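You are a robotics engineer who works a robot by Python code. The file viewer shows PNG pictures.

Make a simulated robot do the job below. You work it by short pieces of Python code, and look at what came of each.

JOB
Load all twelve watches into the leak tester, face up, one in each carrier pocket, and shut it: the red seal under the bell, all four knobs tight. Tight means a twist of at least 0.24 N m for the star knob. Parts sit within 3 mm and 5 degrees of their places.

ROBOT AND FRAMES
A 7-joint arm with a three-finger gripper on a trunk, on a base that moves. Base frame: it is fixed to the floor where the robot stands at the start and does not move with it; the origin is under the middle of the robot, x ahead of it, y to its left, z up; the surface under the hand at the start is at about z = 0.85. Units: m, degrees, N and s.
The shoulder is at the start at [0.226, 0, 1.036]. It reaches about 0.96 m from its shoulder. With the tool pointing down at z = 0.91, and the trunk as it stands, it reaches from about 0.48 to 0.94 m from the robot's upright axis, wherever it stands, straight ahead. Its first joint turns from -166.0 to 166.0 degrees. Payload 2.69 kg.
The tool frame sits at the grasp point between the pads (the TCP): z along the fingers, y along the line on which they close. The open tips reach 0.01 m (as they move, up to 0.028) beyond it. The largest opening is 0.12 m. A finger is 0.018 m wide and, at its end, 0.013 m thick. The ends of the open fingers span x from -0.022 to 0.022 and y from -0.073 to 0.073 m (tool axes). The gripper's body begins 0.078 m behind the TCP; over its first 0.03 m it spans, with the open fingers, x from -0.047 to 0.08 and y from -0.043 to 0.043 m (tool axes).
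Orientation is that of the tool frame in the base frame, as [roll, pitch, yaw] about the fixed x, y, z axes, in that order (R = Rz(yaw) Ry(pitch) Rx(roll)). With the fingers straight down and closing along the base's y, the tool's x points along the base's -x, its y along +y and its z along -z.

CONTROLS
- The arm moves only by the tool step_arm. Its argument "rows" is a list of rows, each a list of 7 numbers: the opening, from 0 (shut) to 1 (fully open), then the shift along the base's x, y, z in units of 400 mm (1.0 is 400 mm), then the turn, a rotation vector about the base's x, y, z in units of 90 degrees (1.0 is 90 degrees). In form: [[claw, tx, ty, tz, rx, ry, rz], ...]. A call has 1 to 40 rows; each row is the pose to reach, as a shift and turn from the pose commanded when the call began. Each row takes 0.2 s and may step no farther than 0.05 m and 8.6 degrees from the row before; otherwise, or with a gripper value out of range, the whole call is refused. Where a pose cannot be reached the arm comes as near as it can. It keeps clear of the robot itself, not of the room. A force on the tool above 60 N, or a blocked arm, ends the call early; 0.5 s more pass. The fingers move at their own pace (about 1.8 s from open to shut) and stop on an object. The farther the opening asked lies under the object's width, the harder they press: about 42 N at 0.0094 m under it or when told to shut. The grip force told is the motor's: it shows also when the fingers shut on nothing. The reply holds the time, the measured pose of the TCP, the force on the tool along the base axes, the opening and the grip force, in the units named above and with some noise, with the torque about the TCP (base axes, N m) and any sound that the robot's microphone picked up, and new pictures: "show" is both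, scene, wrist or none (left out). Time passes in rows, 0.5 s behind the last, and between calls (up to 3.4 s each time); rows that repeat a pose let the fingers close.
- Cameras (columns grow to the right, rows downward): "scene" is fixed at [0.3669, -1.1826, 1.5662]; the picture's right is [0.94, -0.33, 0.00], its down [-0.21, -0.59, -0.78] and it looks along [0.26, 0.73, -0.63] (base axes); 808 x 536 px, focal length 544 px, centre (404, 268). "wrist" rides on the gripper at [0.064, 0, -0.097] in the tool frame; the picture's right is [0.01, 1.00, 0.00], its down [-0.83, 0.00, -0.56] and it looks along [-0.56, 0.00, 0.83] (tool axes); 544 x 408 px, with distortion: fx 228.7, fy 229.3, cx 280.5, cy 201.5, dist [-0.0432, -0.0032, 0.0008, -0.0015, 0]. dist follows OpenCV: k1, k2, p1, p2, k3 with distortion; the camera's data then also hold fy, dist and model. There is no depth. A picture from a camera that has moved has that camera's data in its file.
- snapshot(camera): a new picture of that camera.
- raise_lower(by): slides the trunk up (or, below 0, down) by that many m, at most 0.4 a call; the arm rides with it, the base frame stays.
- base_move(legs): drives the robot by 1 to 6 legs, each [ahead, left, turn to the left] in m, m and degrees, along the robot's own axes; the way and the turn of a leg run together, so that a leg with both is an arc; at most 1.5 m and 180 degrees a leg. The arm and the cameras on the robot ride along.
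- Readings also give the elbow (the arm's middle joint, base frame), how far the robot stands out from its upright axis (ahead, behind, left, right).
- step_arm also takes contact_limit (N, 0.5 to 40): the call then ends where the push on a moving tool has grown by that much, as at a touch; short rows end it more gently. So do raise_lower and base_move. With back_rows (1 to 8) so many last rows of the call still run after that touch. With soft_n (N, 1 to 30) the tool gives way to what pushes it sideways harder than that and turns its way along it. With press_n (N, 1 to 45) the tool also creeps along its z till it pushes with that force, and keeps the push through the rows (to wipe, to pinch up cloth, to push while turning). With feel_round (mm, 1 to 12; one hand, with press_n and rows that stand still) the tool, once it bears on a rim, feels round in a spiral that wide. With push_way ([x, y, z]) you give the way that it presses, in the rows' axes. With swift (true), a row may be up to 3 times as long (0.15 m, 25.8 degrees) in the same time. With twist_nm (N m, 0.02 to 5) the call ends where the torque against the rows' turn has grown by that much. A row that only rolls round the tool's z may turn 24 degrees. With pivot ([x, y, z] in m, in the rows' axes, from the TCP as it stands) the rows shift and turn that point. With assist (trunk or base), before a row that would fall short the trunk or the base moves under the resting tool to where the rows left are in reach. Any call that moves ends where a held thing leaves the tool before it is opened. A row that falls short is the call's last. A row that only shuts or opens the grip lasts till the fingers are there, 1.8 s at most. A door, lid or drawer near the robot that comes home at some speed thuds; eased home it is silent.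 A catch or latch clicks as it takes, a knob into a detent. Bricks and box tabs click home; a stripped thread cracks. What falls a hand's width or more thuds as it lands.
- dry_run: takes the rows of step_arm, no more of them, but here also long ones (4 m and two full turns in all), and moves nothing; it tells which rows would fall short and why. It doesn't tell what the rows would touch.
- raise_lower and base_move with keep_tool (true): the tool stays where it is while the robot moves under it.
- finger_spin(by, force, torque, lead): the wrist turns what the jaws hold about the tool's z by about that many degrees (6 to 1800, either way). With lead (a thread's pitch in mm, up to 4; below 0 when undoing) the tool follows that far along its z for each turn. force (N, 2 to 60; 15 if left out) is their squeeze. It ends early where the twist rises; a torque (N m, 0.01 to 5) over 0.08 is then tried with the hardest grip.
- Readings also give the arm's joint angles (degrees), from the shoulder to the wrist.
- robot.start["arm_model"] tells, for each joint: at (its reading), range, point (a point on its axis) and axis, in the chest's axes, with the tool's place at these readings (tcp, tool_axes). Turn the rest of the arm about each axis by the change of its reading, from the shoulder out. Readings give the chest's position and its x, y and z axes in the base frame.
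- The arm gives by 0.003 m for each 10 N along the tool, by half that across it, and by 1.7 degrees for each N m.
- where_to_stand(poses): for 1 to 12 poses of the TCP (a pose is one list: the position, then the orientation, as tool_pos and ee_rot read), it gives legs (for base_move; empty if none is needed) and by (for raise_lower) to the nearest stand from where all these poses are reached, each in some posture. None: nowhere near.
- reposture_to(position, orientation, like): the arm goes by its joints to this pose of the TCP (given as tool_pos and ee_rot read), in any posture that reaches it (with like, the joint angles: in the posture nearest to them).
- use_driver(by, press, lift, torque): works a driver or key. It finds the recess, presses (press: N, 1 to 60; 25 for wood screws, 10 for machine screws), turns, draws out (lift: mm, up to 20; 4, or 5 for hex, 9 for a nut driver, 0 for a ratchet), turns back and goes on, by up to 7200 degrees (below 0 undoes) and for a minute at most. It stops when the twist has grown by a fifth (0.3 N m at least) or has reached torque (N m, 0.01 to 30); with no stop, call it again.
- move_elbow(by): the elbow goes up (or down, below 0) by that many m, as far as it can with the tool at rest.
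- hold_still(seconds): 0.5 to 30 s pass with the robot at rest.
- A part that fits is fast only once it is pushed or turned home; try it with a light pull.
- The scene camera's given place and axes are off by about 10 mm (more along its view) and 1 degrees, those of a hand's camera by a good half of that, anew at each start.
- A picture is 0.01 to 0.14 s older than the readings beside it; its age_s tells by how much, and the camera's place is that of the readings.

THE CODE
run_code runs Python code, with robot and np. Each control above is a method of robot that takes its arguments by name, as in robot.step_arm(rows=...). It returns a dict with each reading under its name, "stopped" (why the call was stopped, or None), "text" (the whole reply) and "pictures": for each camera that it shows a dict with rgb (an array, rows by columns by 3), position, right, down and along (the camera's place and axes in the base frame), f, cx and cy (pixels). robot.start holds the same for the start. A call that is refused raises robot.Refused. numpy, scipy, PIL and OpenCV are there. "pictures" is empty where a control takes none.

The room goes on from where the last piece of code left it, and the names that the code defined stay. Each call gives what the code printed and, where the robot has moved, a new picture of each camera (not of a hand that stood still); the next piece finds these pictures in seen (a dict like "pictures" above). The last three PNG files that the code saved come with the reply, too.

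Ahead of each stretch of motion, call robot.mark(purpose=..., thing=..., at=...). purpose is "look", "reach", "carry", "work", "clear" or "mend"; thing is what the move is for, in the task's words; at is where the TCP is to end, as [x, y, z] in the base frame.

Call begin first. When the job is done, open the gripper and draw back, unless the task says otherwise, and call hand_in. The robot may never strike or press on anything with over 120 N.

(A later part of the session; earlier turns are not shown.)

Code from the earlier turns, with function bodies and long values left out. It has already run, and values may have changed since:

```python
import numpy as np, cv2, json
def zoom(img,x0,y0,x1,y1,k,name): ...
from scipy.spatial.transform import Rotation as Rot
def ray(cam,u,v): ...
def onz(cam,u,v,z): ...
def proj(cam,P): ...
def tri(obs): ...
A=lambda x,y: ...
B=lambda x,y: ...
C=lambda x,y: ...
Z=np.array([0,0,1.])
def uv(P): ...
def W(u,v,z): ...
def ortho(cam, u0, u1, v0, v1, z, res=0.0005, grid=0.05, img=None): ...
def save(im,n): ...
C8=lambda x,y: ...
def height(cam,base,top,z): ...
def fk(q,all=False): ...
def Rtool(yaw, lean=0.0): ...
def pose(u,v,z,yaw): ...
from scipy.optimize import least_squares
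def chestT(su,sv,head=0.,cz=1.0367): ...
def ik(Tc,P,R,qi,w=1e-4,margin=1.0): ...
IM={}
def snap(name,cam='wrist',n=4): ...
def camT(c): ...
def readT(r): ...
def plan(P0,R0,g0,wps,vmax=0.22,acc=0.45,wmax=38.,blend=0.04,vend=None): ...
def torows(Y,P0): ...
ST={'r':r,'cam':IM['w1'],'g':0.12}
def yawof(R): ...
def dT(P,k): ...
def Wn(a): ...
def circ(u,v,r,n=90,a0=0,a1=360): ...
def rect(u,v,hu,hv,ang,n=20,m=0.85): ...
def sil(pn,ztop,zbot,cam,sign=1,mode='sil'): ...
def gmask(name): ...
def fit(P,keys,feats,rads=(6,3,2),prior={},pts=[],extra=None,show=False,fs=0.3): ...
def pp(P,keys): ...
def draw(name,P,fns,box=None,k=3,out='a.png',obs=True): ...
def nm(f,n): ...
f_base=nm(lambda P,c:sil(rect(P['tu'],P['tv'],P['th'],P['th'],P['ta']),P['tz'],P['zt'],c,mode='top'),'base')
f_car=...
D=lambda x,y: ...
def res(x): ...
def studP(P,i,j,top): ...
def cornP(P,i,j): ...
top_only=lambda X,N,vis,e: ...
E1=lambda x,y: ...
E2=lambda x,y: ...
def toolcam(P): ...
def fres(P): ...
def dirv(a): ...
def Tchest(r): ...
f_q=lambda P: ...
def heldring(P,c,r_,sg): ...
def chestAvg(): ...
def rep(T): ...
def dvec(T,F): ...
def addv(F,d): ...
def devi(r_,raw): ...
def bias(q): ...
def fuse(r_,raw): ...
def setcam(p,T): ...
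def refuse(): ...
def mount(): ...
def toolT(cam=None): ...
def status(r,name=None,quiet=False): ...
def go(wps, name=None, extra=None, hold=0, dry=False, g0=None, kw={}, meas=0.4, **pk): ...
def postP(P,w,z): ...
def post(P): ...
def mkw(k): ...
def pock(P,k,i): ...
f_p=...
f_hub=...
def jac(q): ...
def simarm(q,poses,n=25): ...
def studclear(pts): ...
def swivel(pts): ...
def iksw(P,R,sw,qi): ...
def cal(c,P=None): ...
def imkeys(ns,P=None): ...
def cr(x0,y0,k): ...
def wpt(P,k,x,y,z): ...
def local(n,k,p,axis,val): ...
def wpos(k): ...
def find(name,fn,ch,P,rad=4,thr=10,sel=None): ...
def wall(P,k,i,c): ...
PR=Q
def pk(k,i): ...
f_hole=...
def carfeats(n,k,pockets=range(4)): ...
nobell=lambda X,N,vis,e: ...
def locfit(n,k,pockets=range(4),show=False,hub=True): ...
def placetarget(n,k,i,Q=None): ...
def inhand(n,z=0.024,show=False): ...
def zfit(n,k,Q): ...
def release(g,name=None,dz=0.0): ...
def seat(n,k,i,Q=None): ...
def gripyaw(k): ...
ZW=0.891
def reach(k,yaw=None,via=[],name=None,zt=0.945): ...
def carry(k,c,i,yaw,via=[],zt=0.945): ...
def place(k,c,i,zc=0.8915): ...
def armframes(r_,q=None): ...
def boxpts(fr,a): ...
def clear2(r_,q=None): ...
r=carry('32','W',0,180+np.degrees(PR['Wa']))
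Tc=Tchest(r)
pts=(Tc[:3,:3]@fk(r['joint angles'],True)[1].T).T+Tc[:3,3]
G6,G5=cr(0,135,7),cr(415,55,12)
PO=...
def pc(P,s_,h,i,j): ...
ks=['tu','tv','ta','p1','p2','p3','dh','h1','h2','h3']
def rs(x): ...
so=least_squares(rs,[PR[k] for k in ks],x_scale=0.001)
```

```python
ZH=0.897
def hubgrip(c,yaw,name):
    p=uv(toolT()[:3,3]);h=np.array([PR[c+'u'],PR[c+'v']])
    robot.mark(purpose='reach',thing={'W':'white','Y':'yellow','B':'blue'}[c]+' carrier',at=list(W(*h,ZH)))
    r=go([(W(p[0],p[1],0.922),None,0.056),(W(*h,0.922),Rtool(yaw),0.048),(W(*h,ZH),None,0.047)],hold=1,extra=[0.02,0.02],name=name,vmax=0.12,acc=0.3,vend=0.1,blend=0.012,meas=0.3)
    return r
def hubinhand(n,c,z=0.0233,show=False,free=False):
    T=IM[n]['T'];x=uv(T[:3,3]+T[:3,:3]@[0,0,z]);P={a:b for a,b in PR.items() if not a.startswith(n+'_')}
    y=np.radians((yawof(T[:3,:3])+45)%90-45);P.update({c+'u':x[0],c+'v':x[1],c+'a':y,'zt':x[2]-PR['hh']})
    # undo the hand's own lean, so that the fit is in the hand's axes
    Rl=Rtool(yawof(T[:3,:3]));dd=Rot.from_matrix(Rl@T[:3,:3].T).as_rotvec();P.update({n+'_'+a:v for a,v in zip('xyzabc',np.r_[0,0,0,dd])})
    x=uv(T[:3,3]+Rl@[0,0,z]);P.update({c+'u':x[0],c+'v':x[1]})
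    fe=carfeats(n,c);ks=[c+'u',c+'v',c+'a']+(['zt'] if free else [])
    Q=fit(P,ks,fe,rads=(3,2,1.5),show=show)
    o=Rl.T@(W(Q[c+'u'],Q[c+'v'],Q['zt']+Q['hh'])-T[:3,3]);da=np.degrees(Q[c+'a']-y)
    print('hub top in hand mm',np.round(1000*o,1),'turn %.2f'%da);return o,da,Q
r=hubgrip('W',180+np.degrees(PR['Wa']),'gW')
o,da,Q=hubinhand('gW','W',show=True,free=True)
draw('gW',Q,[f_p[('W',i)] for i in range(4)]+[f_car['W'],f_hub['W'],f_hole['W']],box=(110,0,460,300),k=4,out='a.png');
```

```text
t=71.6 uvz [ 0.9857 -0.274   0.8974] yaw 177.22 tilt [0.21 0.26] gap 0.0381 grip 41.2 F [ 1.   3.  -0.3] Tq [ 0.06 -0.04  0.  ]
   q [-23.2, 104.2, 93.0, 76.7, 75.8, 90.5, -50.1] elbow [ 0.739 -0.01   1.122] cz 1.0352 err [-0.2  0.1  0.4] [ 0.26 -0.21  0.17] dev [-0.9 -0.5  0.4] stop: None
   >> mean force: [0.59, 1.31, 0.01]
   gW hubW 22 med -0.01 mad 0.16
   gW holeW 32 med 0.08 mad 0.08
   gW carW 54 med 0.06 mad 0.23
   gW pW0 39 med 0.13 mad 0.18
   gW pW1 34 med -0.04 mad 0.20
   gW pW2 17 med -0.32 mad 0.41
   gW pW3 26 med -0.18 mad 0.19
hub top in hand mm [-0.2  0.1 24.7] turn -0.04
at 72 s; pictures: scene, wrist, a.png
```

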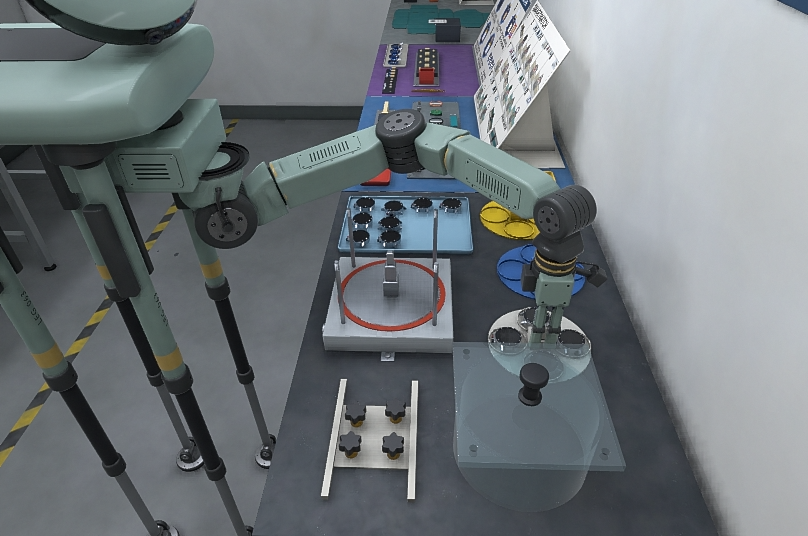

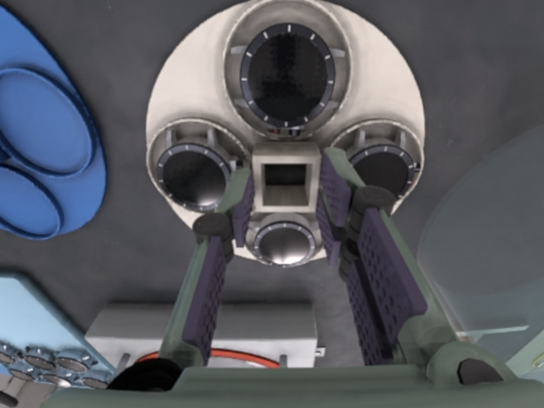

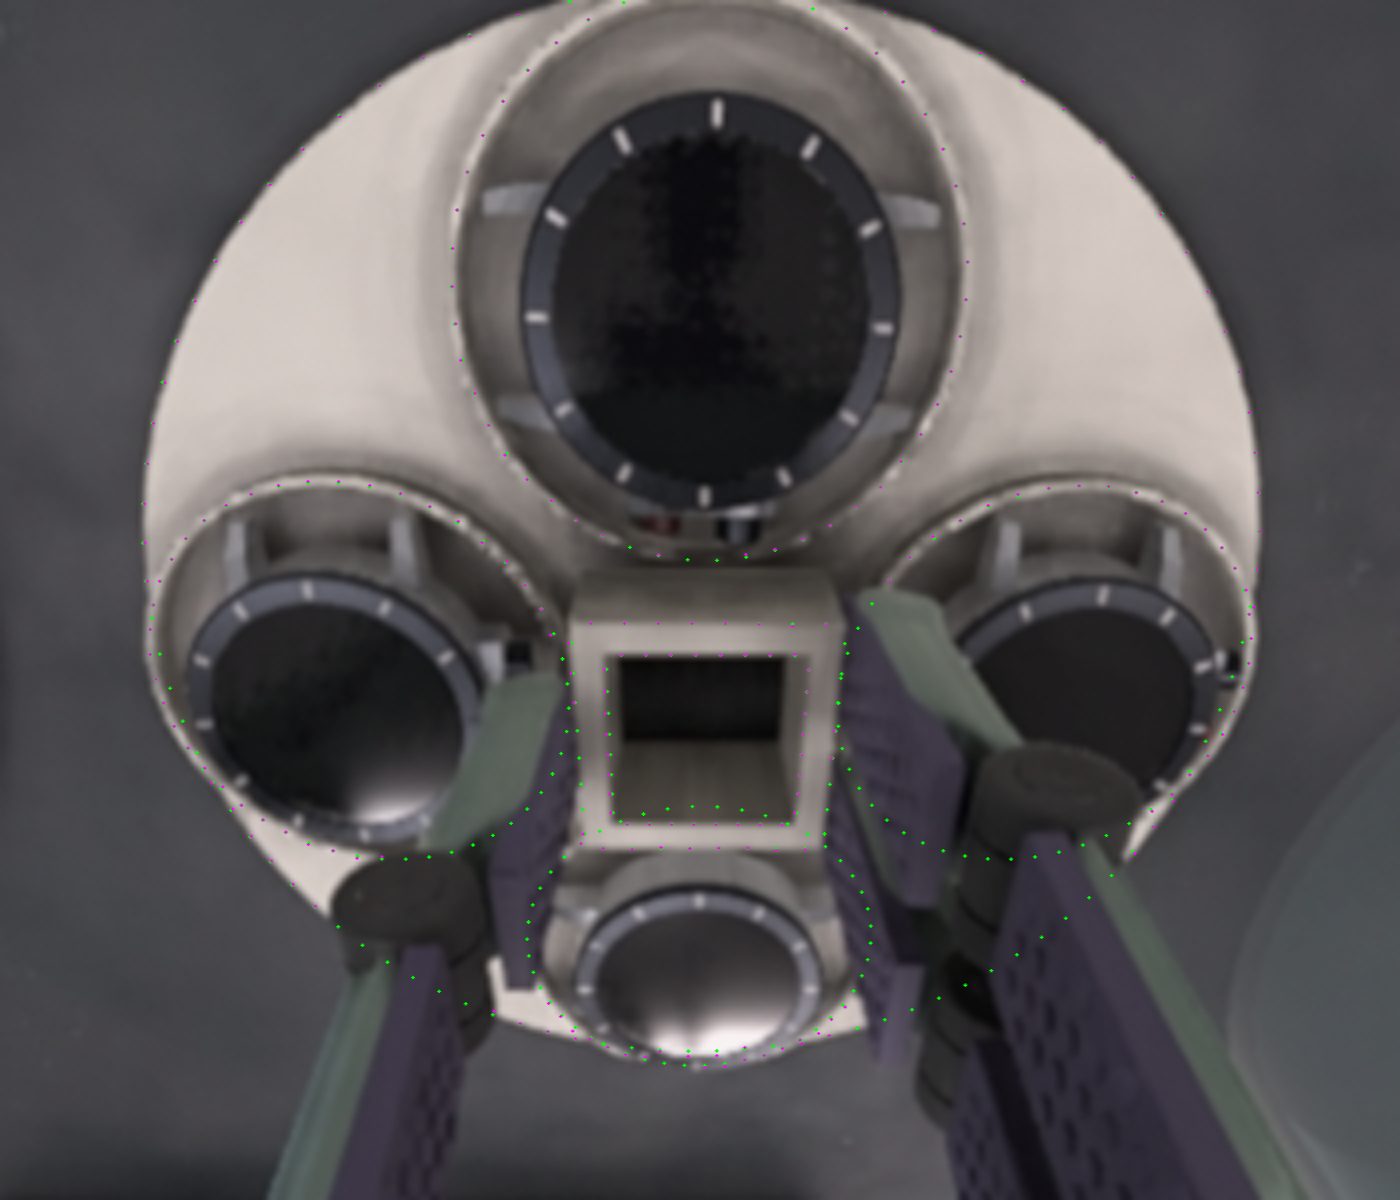

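```python
robot.mark(purpose='carry',thing='white carrier',at=list(W(PR['tu'],PR['tv'],0.94)))
p=uv(toolT()[:3,3])
r=go([(W(p[0],p[1]+0.001,0.917),None,None)],hold=2,name='lW',vmax=0.06,acc=0.12)
o,da,Q=hubinhand('lW','W',free=True)
```

```text
t=72.9 uvz [ 0.9861 -0.2744  0.9174] yaw 177.18 tilt [0.13 0.15] gap 0.0381 grip 41.6 F [-0.1  0.5 -4.3] Tq [ 0.   -0.01  0.02]
   q [-23.0, 105.6, 91.9, 75.6, 74.6, 92.1, -49.5] elbow [ 0.738 -0.012  1.131] cz 1.0351 err [ 0.3 -1.3  0.4] [ 0.05 -0.04  0.06] dev [-0.4 -0.9  1.6] stop: None
   >> mean force: [-0.13, 0.26, -4.06]
hub top in hand mm [-0.2  0.1 24.6] turn -0.04
at 73 s; pictures: scene, wrist
```

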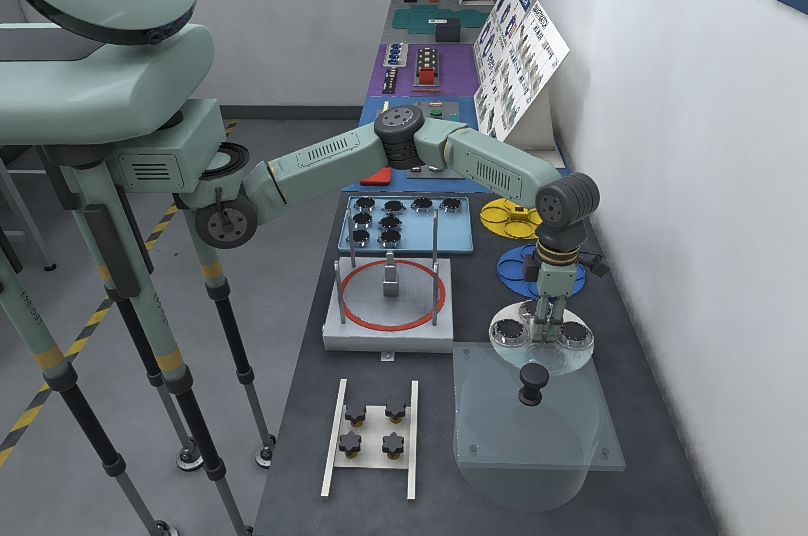

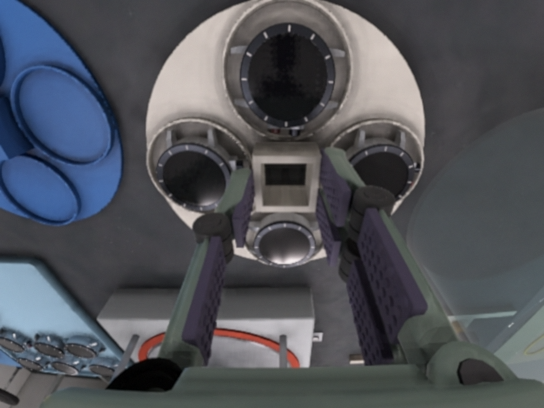

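```python
def topost(c,o,da,zhov,name,yaw0=180):
    p=uv(toolT()[:3,3]);yaw=yaw0+np.degrees(PR['ta'])-da;R=Rtool(yaw);g_=uv(W(PR['tu'],PR['tv'],0)-R@o)[:2]
    d=g_-p[:2];d/=np.linalg.norm(d);a=p[:2]+0.03*d
    wp=[(W(*a,1.10),None,None),(W(*g_,1.10),R,None),(W(*g_,zhov),None,None)]
    Y=go(wp,dry=True,vmax=0.15,acc=0.2,vend=0.08,blend=[0.06,0.022])
    S_=np.array([uv(studP(PR,i,j,1))[:2] for i in (-1,1) for j in (-1,1)]);X=uv(Y[:,:3])
    X=np.vstack([X[i]+(X[i+1]-X[i])*t for i in range(len(X)-1) for t in (0,.25,.5,.75)])
    lat=np.linalg.norm(X[:,None,:2]-S_[None],axis=2).min(1)-0.0945;ver=X[:,2]-0.0486-PR['stz'];cl=np.maximum(lat,ver).min();print('least clearance to studs %.3f'%cl)
    assert cl>0.012
    return go(wp,name=name,vmax=0.15,acc=0.2,vend=0.08,blend=[0.06,0.022])
r=topost('W',o,da,0.982,'hW')
snap('sW','scene',4)
o,da,Q=hubinhand('hW','W',free=True)
draw('hW',PR,[f_base,post(PR),np.array([studP(PR,i,j,t) for i in (-1,1) for j in (-1,1) for t in (0,1)])],k=2.5,out='a.png',obs=False);
draw('hW',PR,[post(PR)],box=(240,130,335,240),k=10,out='b.png',obs=False);
```

```text
25 every row is in reach
least clearance to studs 0.015
t=78.3 uvz [ 0.7174 -0.1824  0.9822] yaw 179.10 tilt [-0.26 -0.06] gap 0.0381 grip 41.6 F [ 0.5  0.6 -3.9] Tq [-0.03  0.02  0.01]
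   q [-59.2, 108.8, 65.0, 130.0, 59.3, 95.7, -75.4] elbow [0.604 0.156 1.165] cz 1.0343 err [ 0.3 -0.7  0.2] [-0.06  0.26  0.22] dev [-0.7 -0.4 -0.1] stop: None
hub top in hand mm [-0.2  0.  24.8] turn -0.05
at 78 s; pictures: scene, wrist, a.png, b.png
```

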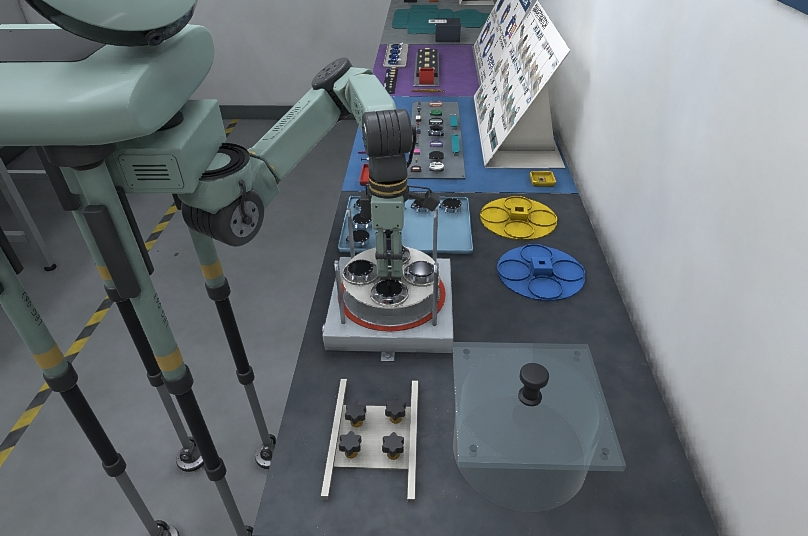

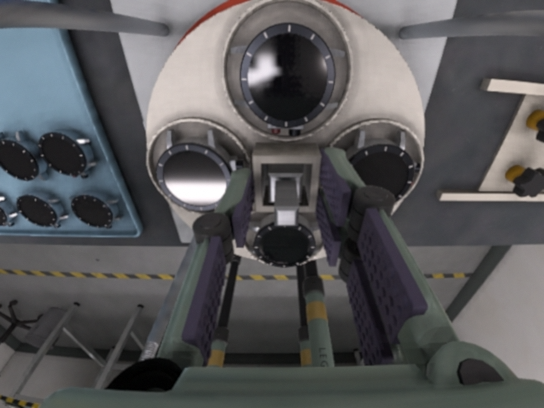

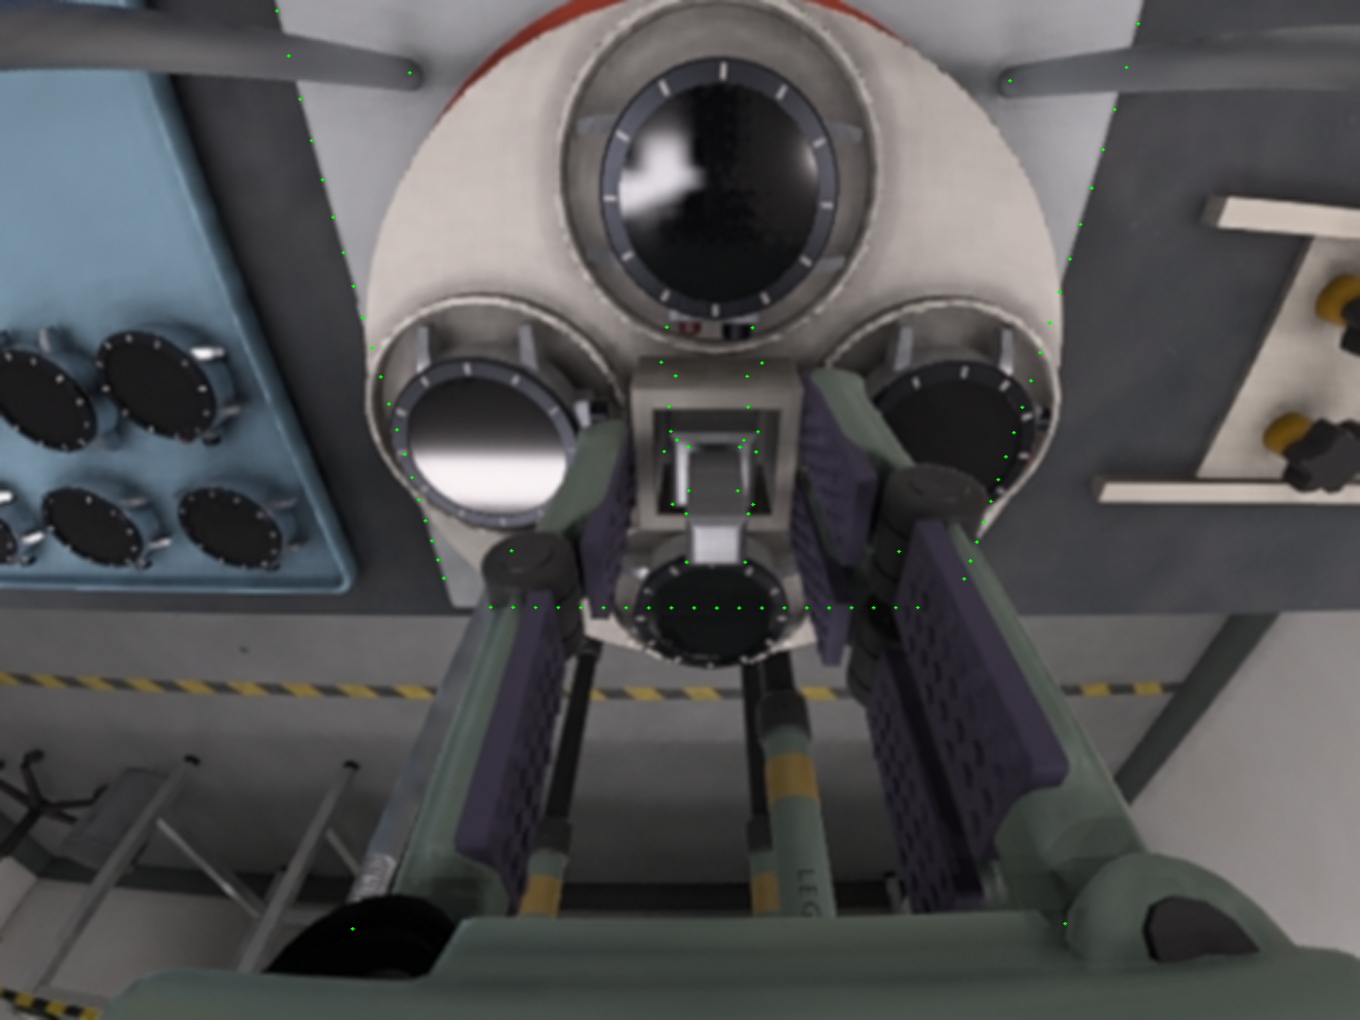

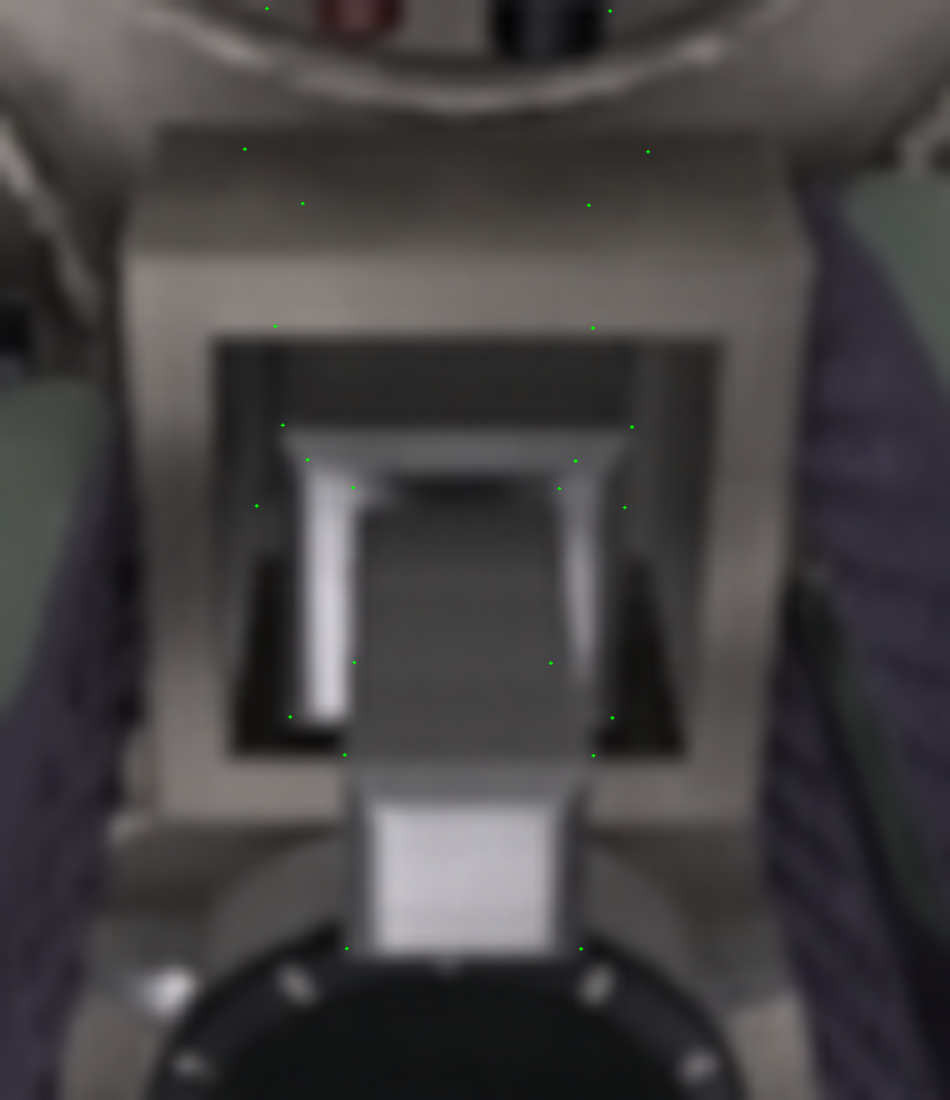

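```python
def studline(i,j,sg):
    def fn(P,c):
        a,b=studP(P,i,j,0),studP(P,i,j,1);X=a+np.linspace(0.04,0.8,24)[:,None]*(b-a)
        d=a-c['position'];d[2]=0;d/=np.linalg.norm(d);n=np.cross(Z,d)*sg
        return X+P['sr']*n,np.tile(n,(len(X),1)),np.zeros(len(X),bool)
    fn.vertical=True;fn.nm='stud%d%d%d'%(i,j,sg);return fn
PR['sr']=0.003
def testerfit(n,show=False,extra=[]):
    P={a:b for a,b in PR.items() if not a.startswith(n+'_')}
    fe=[(n,f_base,'lum',12,top_only)]+[(n,studline(i,j,sg),'dark',6) for i in (-1,1) for j in (-1,1) for sg in (-1,1)]+extra
    Q=fit(P,['tu','tv','ta'],fe,rads=(3,2),show=show,prior={'ta':(PR['ta'],0.002),'tu':(PR['tu'],0.002),'tv':(PR['tv'],0.002)})
    print('tester du,dv',np.round(1000*np.array([Q['tu']-PR['tu'],Q['tv']-PR['tv']]),1),'da %.2f'%np.degrees(Q['ta']-PR['ta']),np.round(1000*np.array(list(Q['_sd'].values())),2));return Q
Qt=testerfit('hW',show=True)
def seatcarrier(c,o,da,Qt,zbot,name,yaw0=180):
    R=Rtool(yaw0+np.degrees(Qt['ta'])-da);g_=uv(W(Qt['tu'],Qt['tv'],0)-R@o)[:2];p=uv(toolT()[:3,3]);zc=zbot+PR['hh']+o[2];print('move',np.round(1000*(g_-p[:2]),1),'expect z %.4f'%zc)
    return go([(W(*g_,p[2]-0.004),R,None),(W(*g_,zc-0.003),None,None)],name=name,vmax=0.018,acc=0.06,vend=0.02,blend=0.002,meas=1.0,kw=dict(contact_limit=7))
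r=seatcarrier('W',o,da,Qt,0.8927,'pW')
o,da,Q=hubinhand('pW','W',free=True)
```

```text
hW base 21 med 0.37 mad 0.56
   hW stud-1-1-1 2 med -0.25 mad 0.60
   hW stud-1-11 1 med 1.48 mad 1.48
   hW stud-11-1 13 med -0.22 mad 0.22
   hW stud-111 2 med -1.58 mad 1.58
   hW stud1-11 11 med -0.10 mad 0.10
   hW stud11-1 13 med 0.08 mad 0.11
tester du,dv [0.3 0.4] da -0.03 [0.03 0.07 0.32]
move [0. 1.] expect z 0.9413
t=81.7 uvz [ 0.7165 -0.1818  0.9427] yaw 178.63 tilt [0.21 0.14] gap 0.0381 grip 41.9 F [-1.2 -0.4 -2.8] Tq [0.09 0.04 0.02]
   q [-59.4, 106.8, 70.0, 133.7, 64.4, 92.2, -76.1] elbow [0.606 0.16  1.149] cz 1.0342 err [-0.9 -0.4  4.3] [ 0.13 -0.2  -0.23] dev [-1.1  0.  -0.3] stop: stopped in row 14: the force on the tool changed by as much as was asked; the commanded pose now lies on the row's line, as far along as the tool got
   >> stopped in row 14: the force on the tool changed by as much as was asked; the commanded pose now lies on the row's line, as far along as the tool got
hub top in hand mm [-0.1  0.  24.7] turn -0.01
at 82 s; pictures: scene, wrist
```

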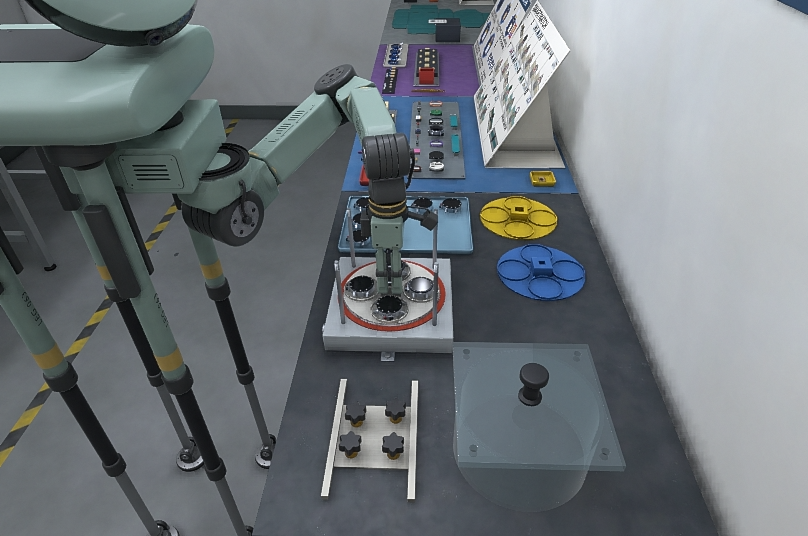

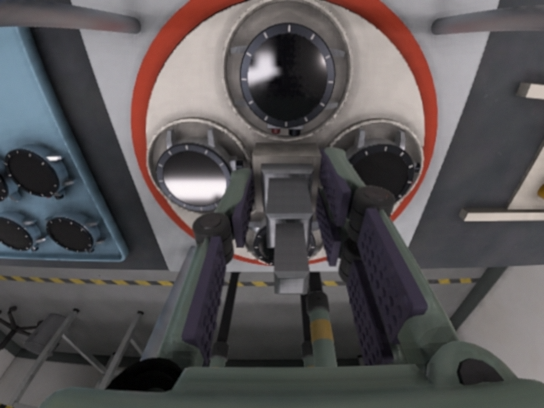

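```python
robot.mark(purpose='clear',thing='white carrier',at=list(toolT()[:3,3]))
r=release(0.048,'rW',dz=0.0005)
P={a:b for a,b in PR.items()};P.update(Wu=PR['tu'],Wv=PR['tv'],Wa=PR['ta'],zt=0.8927)
Q=fit(P,['Wu','Wv','Wa','zt'],[('rW',f_hub['W'],'lum',5),('rW',f_car['W'],'lum',12)]+[('rW',f_p[('W',i)],'lum_',2.5) for i in range(4)],rads=(3,2,1.5));pp(Q,['Wu','Wv','Wa','zt'])
save(np.hstack([ortho(cal(n),0.59,0.89,0.0,0.22,0.860,res=0.0004,grid=0.05) for n in ('g32',)]+[ortho(cal('w0'),0.59,0.75,0.0,0.22,0.860,res=0.0004,grid=0.05)]),'a.png')
zoom(IM['rW']['rgb'],110,0,460,300,4,'b.png')
```

```text
t=82.3 uvz [ 0.7175 -0.1813  0.9428] yaw 178.72 tilt [ 0.22 -0.19] gap 0.0475 grip 0.1 F [-0.3  0.7  0.7] Tq [-0.02 -0.02  0.  ]
   q [-59.6, 106.6, 70.0, 133.6, 64.5, 92.1, -75.9] elbow [0.607 0.163 1.15 ] cz 1.0343 err [ 1.   0.4 -0.4] [-0.32 -0.02  0.09] dev [-0.9 -0.1 -0.2] stop: None
Wu=0.7163(0.0) Wv=-0.1813(0.0) Wa=-0.0240(0.5) zt=0.8941(0.0)
at 82 s; pictures: scene, wrist, a.png, b.png
```

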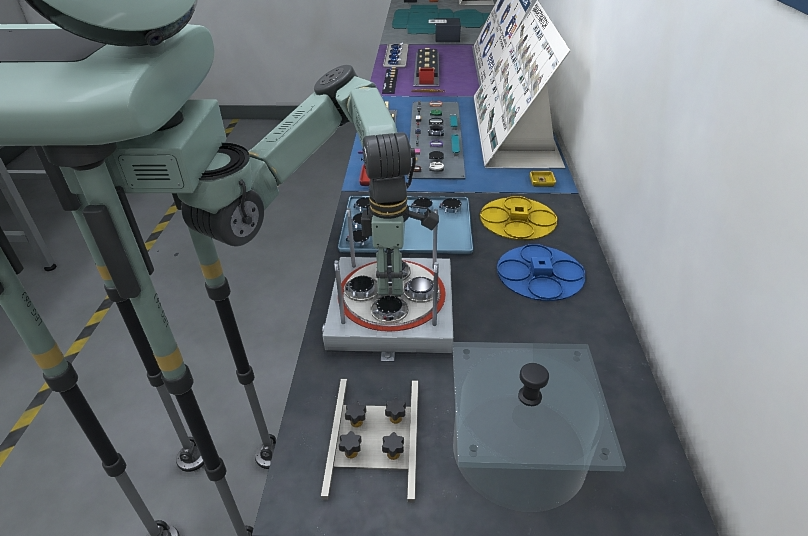

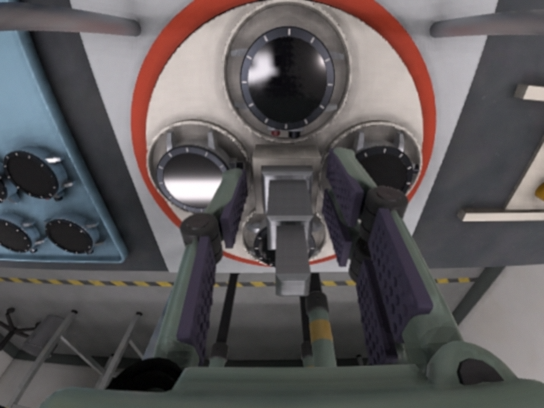

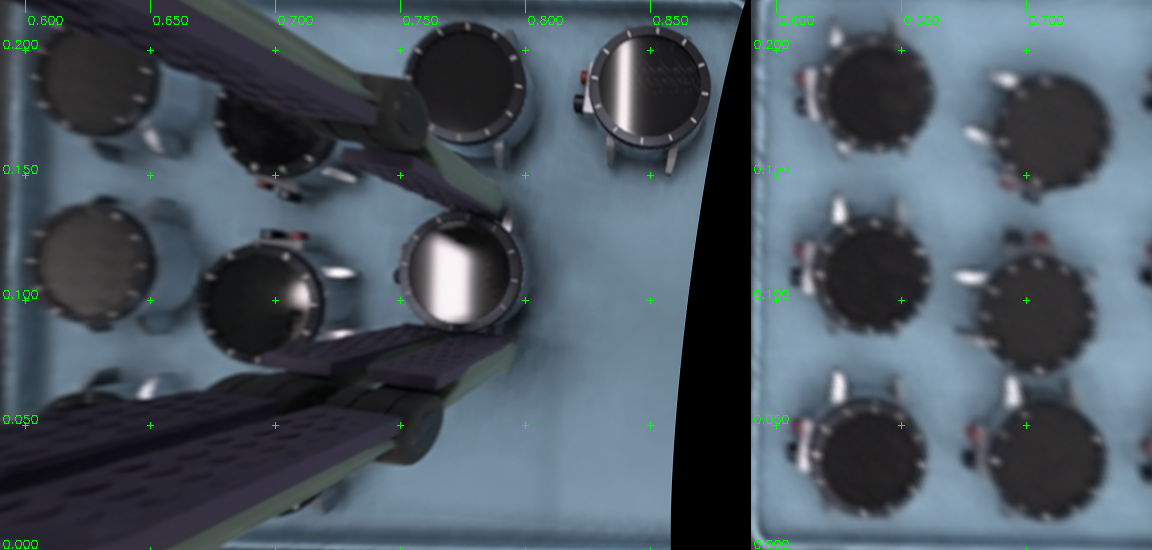

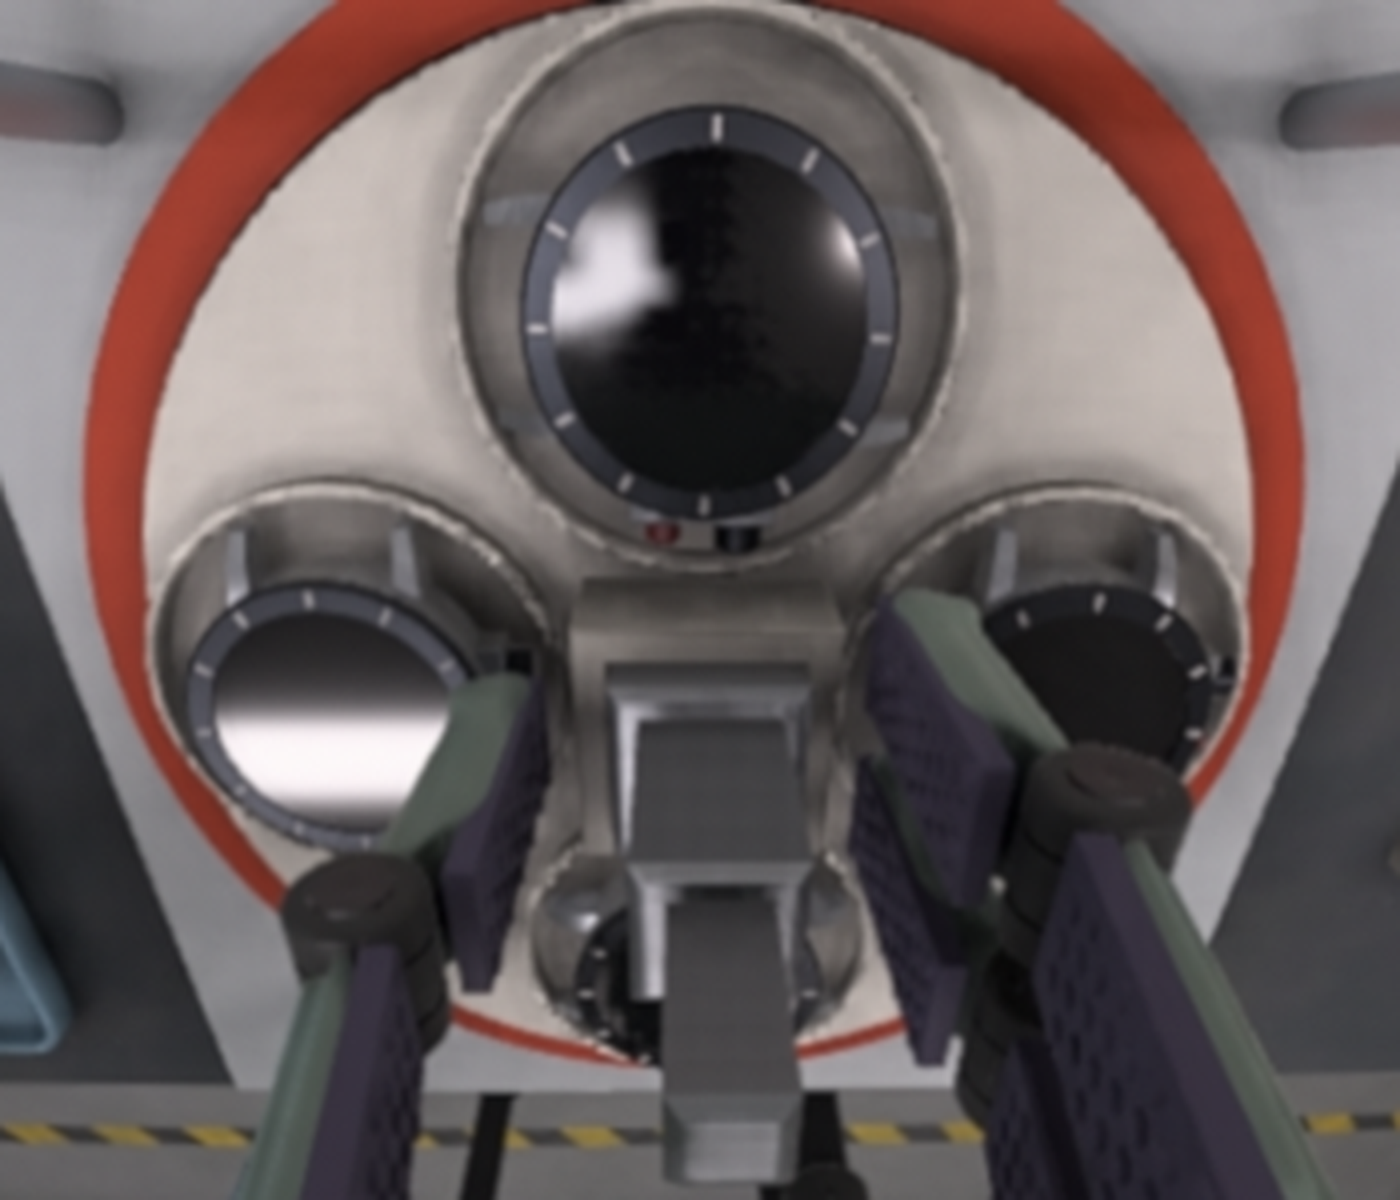

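```python
def reach_from_post(k,yaw):
    p=uv(toolT()[:3,3]);robot.mark(purpose='reach',thing='watch',at=list(W(*wpos(k),ZW)))
    t=wpos(k);m=np.array([p[0]+(t[0]-p[0])*0.25,-0.07])
    wp=[(W(p[0],p[1],1.045),None,0.056),(W(*m,1.04),Rtool(179+(yaw-179)*0.2),None),(W(*t,0.96),Rtool(yaw),None),(W(*t,ZW),None,None)]
    r=go(wp,hold=1,extra=[0.039],name='g'+k,vmax=0.2,acc=0.35,vend=0.15,wmax=41,blend=[0.02,0.05,0.035],meas=0.3)
    x,_=inhand('g'+k);print('in hand',np.round(1000*x[:2],1));ST['x']=x;return r
def held(r): return 0.0445<r['finger_gap']<0.0475 and r['grasp_force']>15 and abs(r['force'][2])<6 and np.linalg.norm(ST['x'][:2])<0.0025 and not r['stopped']
r=reach_from_post('33',176)
if held(r):
    r=carry('33','Y',2,180+np.degrees(PR['Ya']))
    Q=locfit('h33','Y',show=True);placetarget('h33','Y',2,Q)
    draw('h33',Q,[f_p[('Y',i)] for i in range(4)]+[f_car['Y'],f_hub['Y'],f_hole['Y']],box=(110,0,460,260),k=4,out='a.png');
```

```text
t=87.1 uvz [0.7779 0.1832 0.8912] yaw 176.19 tilt [-0.36 -0.25] gap 0.0461 grip 27.2 F [ 0.3 -0.7  0.9] Tq [ 0.01  0.01 -0.03]
   q [-92.2, 97.1, 81.5, 106.3, 80.4, 96.4, -11.1] elbow [0.424 0.242 1.084] cz 1.0335 err [-0.7  1.5  0.2] [-0.25  0.37  0.19] dev [ 0.4 -1.2 -0.5] stop: None
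   >> mean force: [-0.26, -0.28, 0.5]
in hand [0.1 0.2]
t=89.7 uvz [0.952  0.1495 0.9044] yaw 172.97 tilt [ 0.06 -0.11] gap 0.0461 grip 26.9 F [ 0.4 -0.5 -1.5] Tq [ 0.01 -0.01  0.01]
   q [-63.3, 99.5, 86.0, 74.2, 81.8, 96.3, -4.4] elbow [0.596 0.185 1.094] cz 1.0335 err [0.2 0.9 0.4] [-0.12 -0.06 -0.04] dev [-0.9 -1.1 -0.3] stop: None
stud dist 0.190
   h33 hubY 32 med -0.02 mad 0.08
   h33 holeY 32 med 0.77 mad 0.77
   h33 carY 29 med -0.07 mad 0.08
   h33 pY0 10 med -0.06 mad 0.14
   h33 pY1 41 med -0.13 mad 0.15
   h33 pY2 28 med 0.08 mad 0.41
   h33 pY3 42 med -0.19 mad 0.20
local Y du,dv mm [-0.3  1.7] da 0.05 n 214 sd [0.02 0.02 0.46]
in hand [0.1 0.2] move [-0.6  0.8]
at 90 s; pictures: scene, wrist, a.png
```

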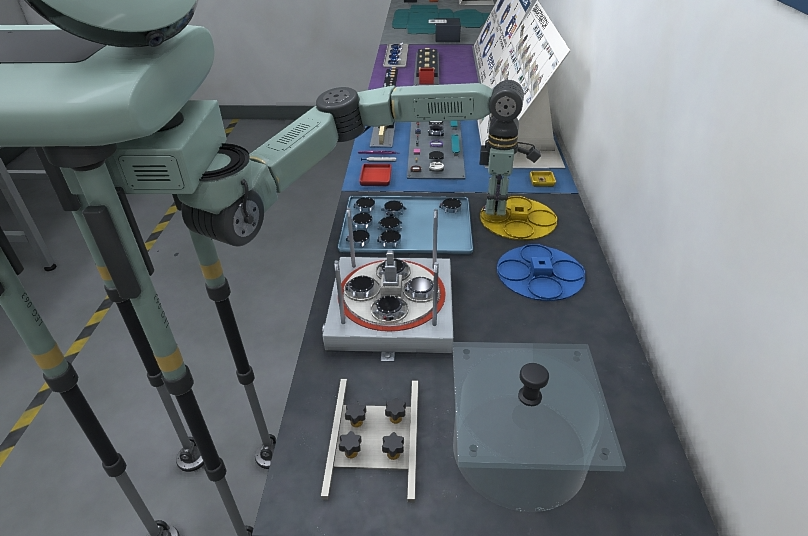

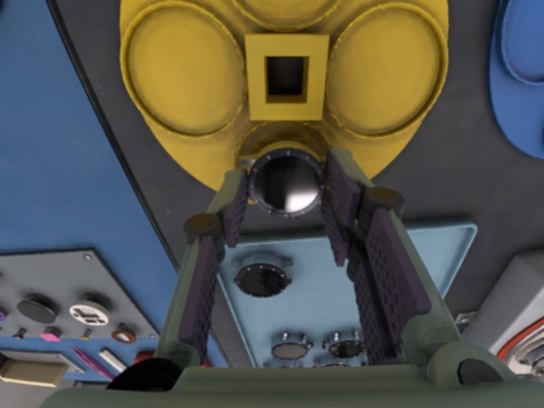

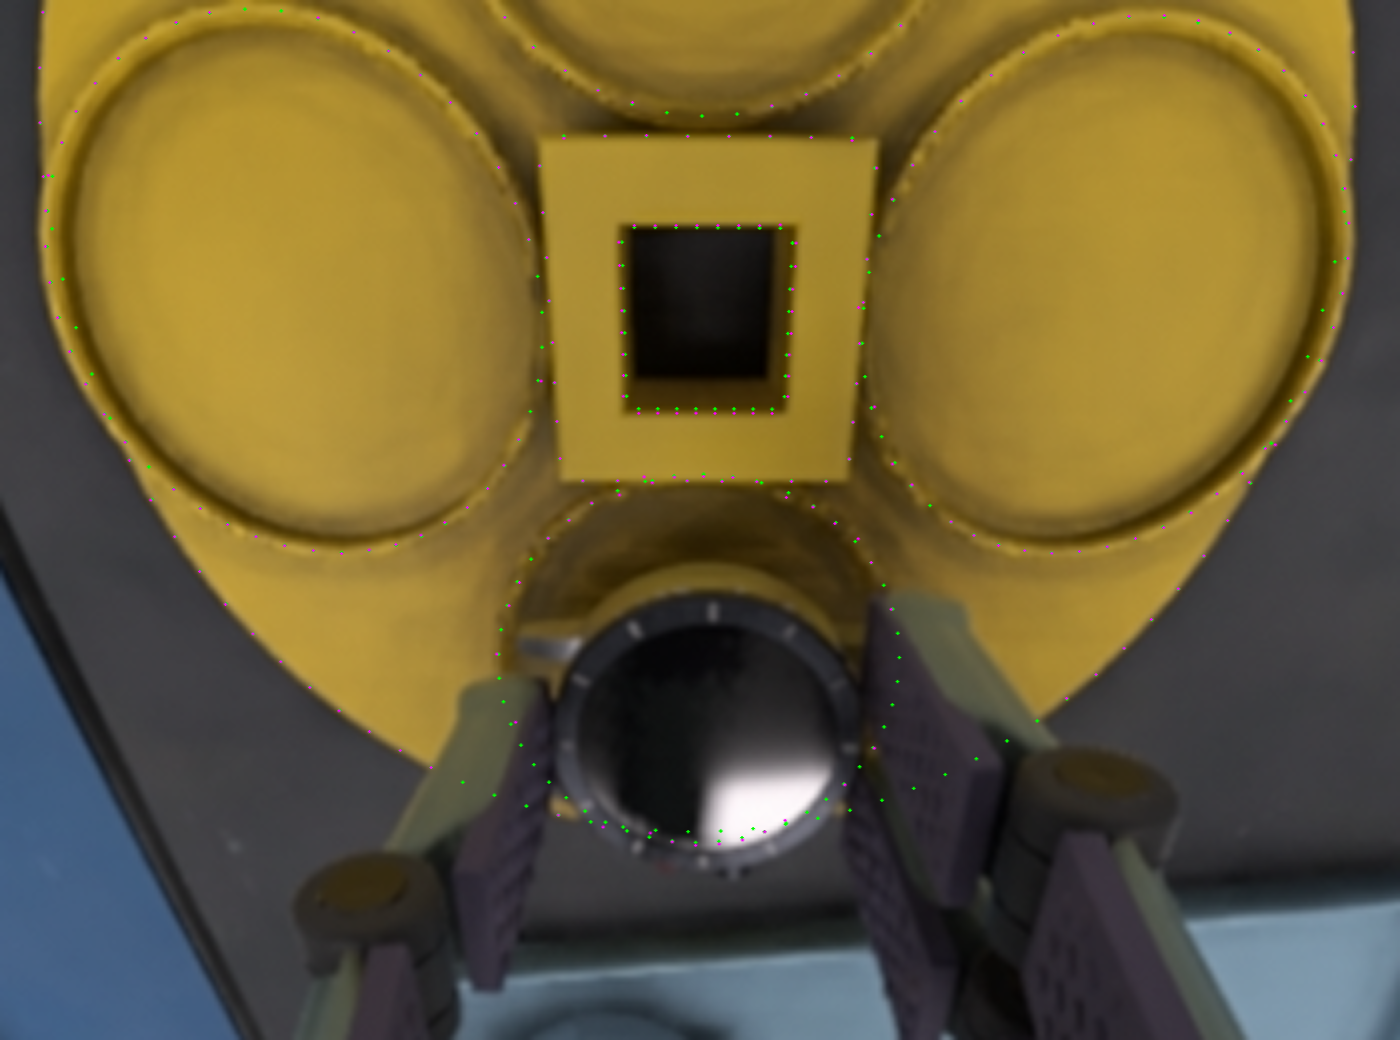

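```python
PR['Yh']=0.0104;PR['Bh']=0.0065
ok=place('33','Y',2)
if ok:
    r=reach('13',183)
    if held(r):
        r=carry('13','Y',3,270+np.degrees(PR['Ya']));ok=place('13','Y',3)
```

```text
local Y du,dv mm [-0.4  1.7] da 0.05 n 214 sd [0.02 0.02 0.47]
in hand [0.1 0.2] move [-0.6  0.8]
t=91.4 uvz [0.9516 0.1493 0.8918] yaw 172.86 tilt [ 0.06 -0.14] gap 0.0461 grip 27.0 F [0.4 0.7 0.6] Tq [-0.02 -0.02  0.03]
   q [-63.6, 98.6, 86.7, 75.0, 82.4, 95.3, -4.6] elbow [0.595 0.19  1.088] cz 1.0335 err [ 0.2 -1.   3.3] [-0.02 -0.01 -0.11] dev [-0.5 -0.2 -0.5] stop: stopped in row 6: the force on the tool changed by as much as was asked; the commanded pose now lies on the row's line, as far along as the tool got
   >> stopped in row 6: the force on the tool changed by as much as was asked; the commanded pose now lies on the row's line, as far along as the tool got
local Y du,dv mm [-0.2  1.2] da -0.01 n 211 sd [0.02 0.02 0.48]
in hand [-1.7 -1. ] move [ 1.7 -0.8]
NOT RELEASED [ 0.0017 -0.0008] 0.8917967024312081
at 91 s; pictures: scene, wrist, a.png
```

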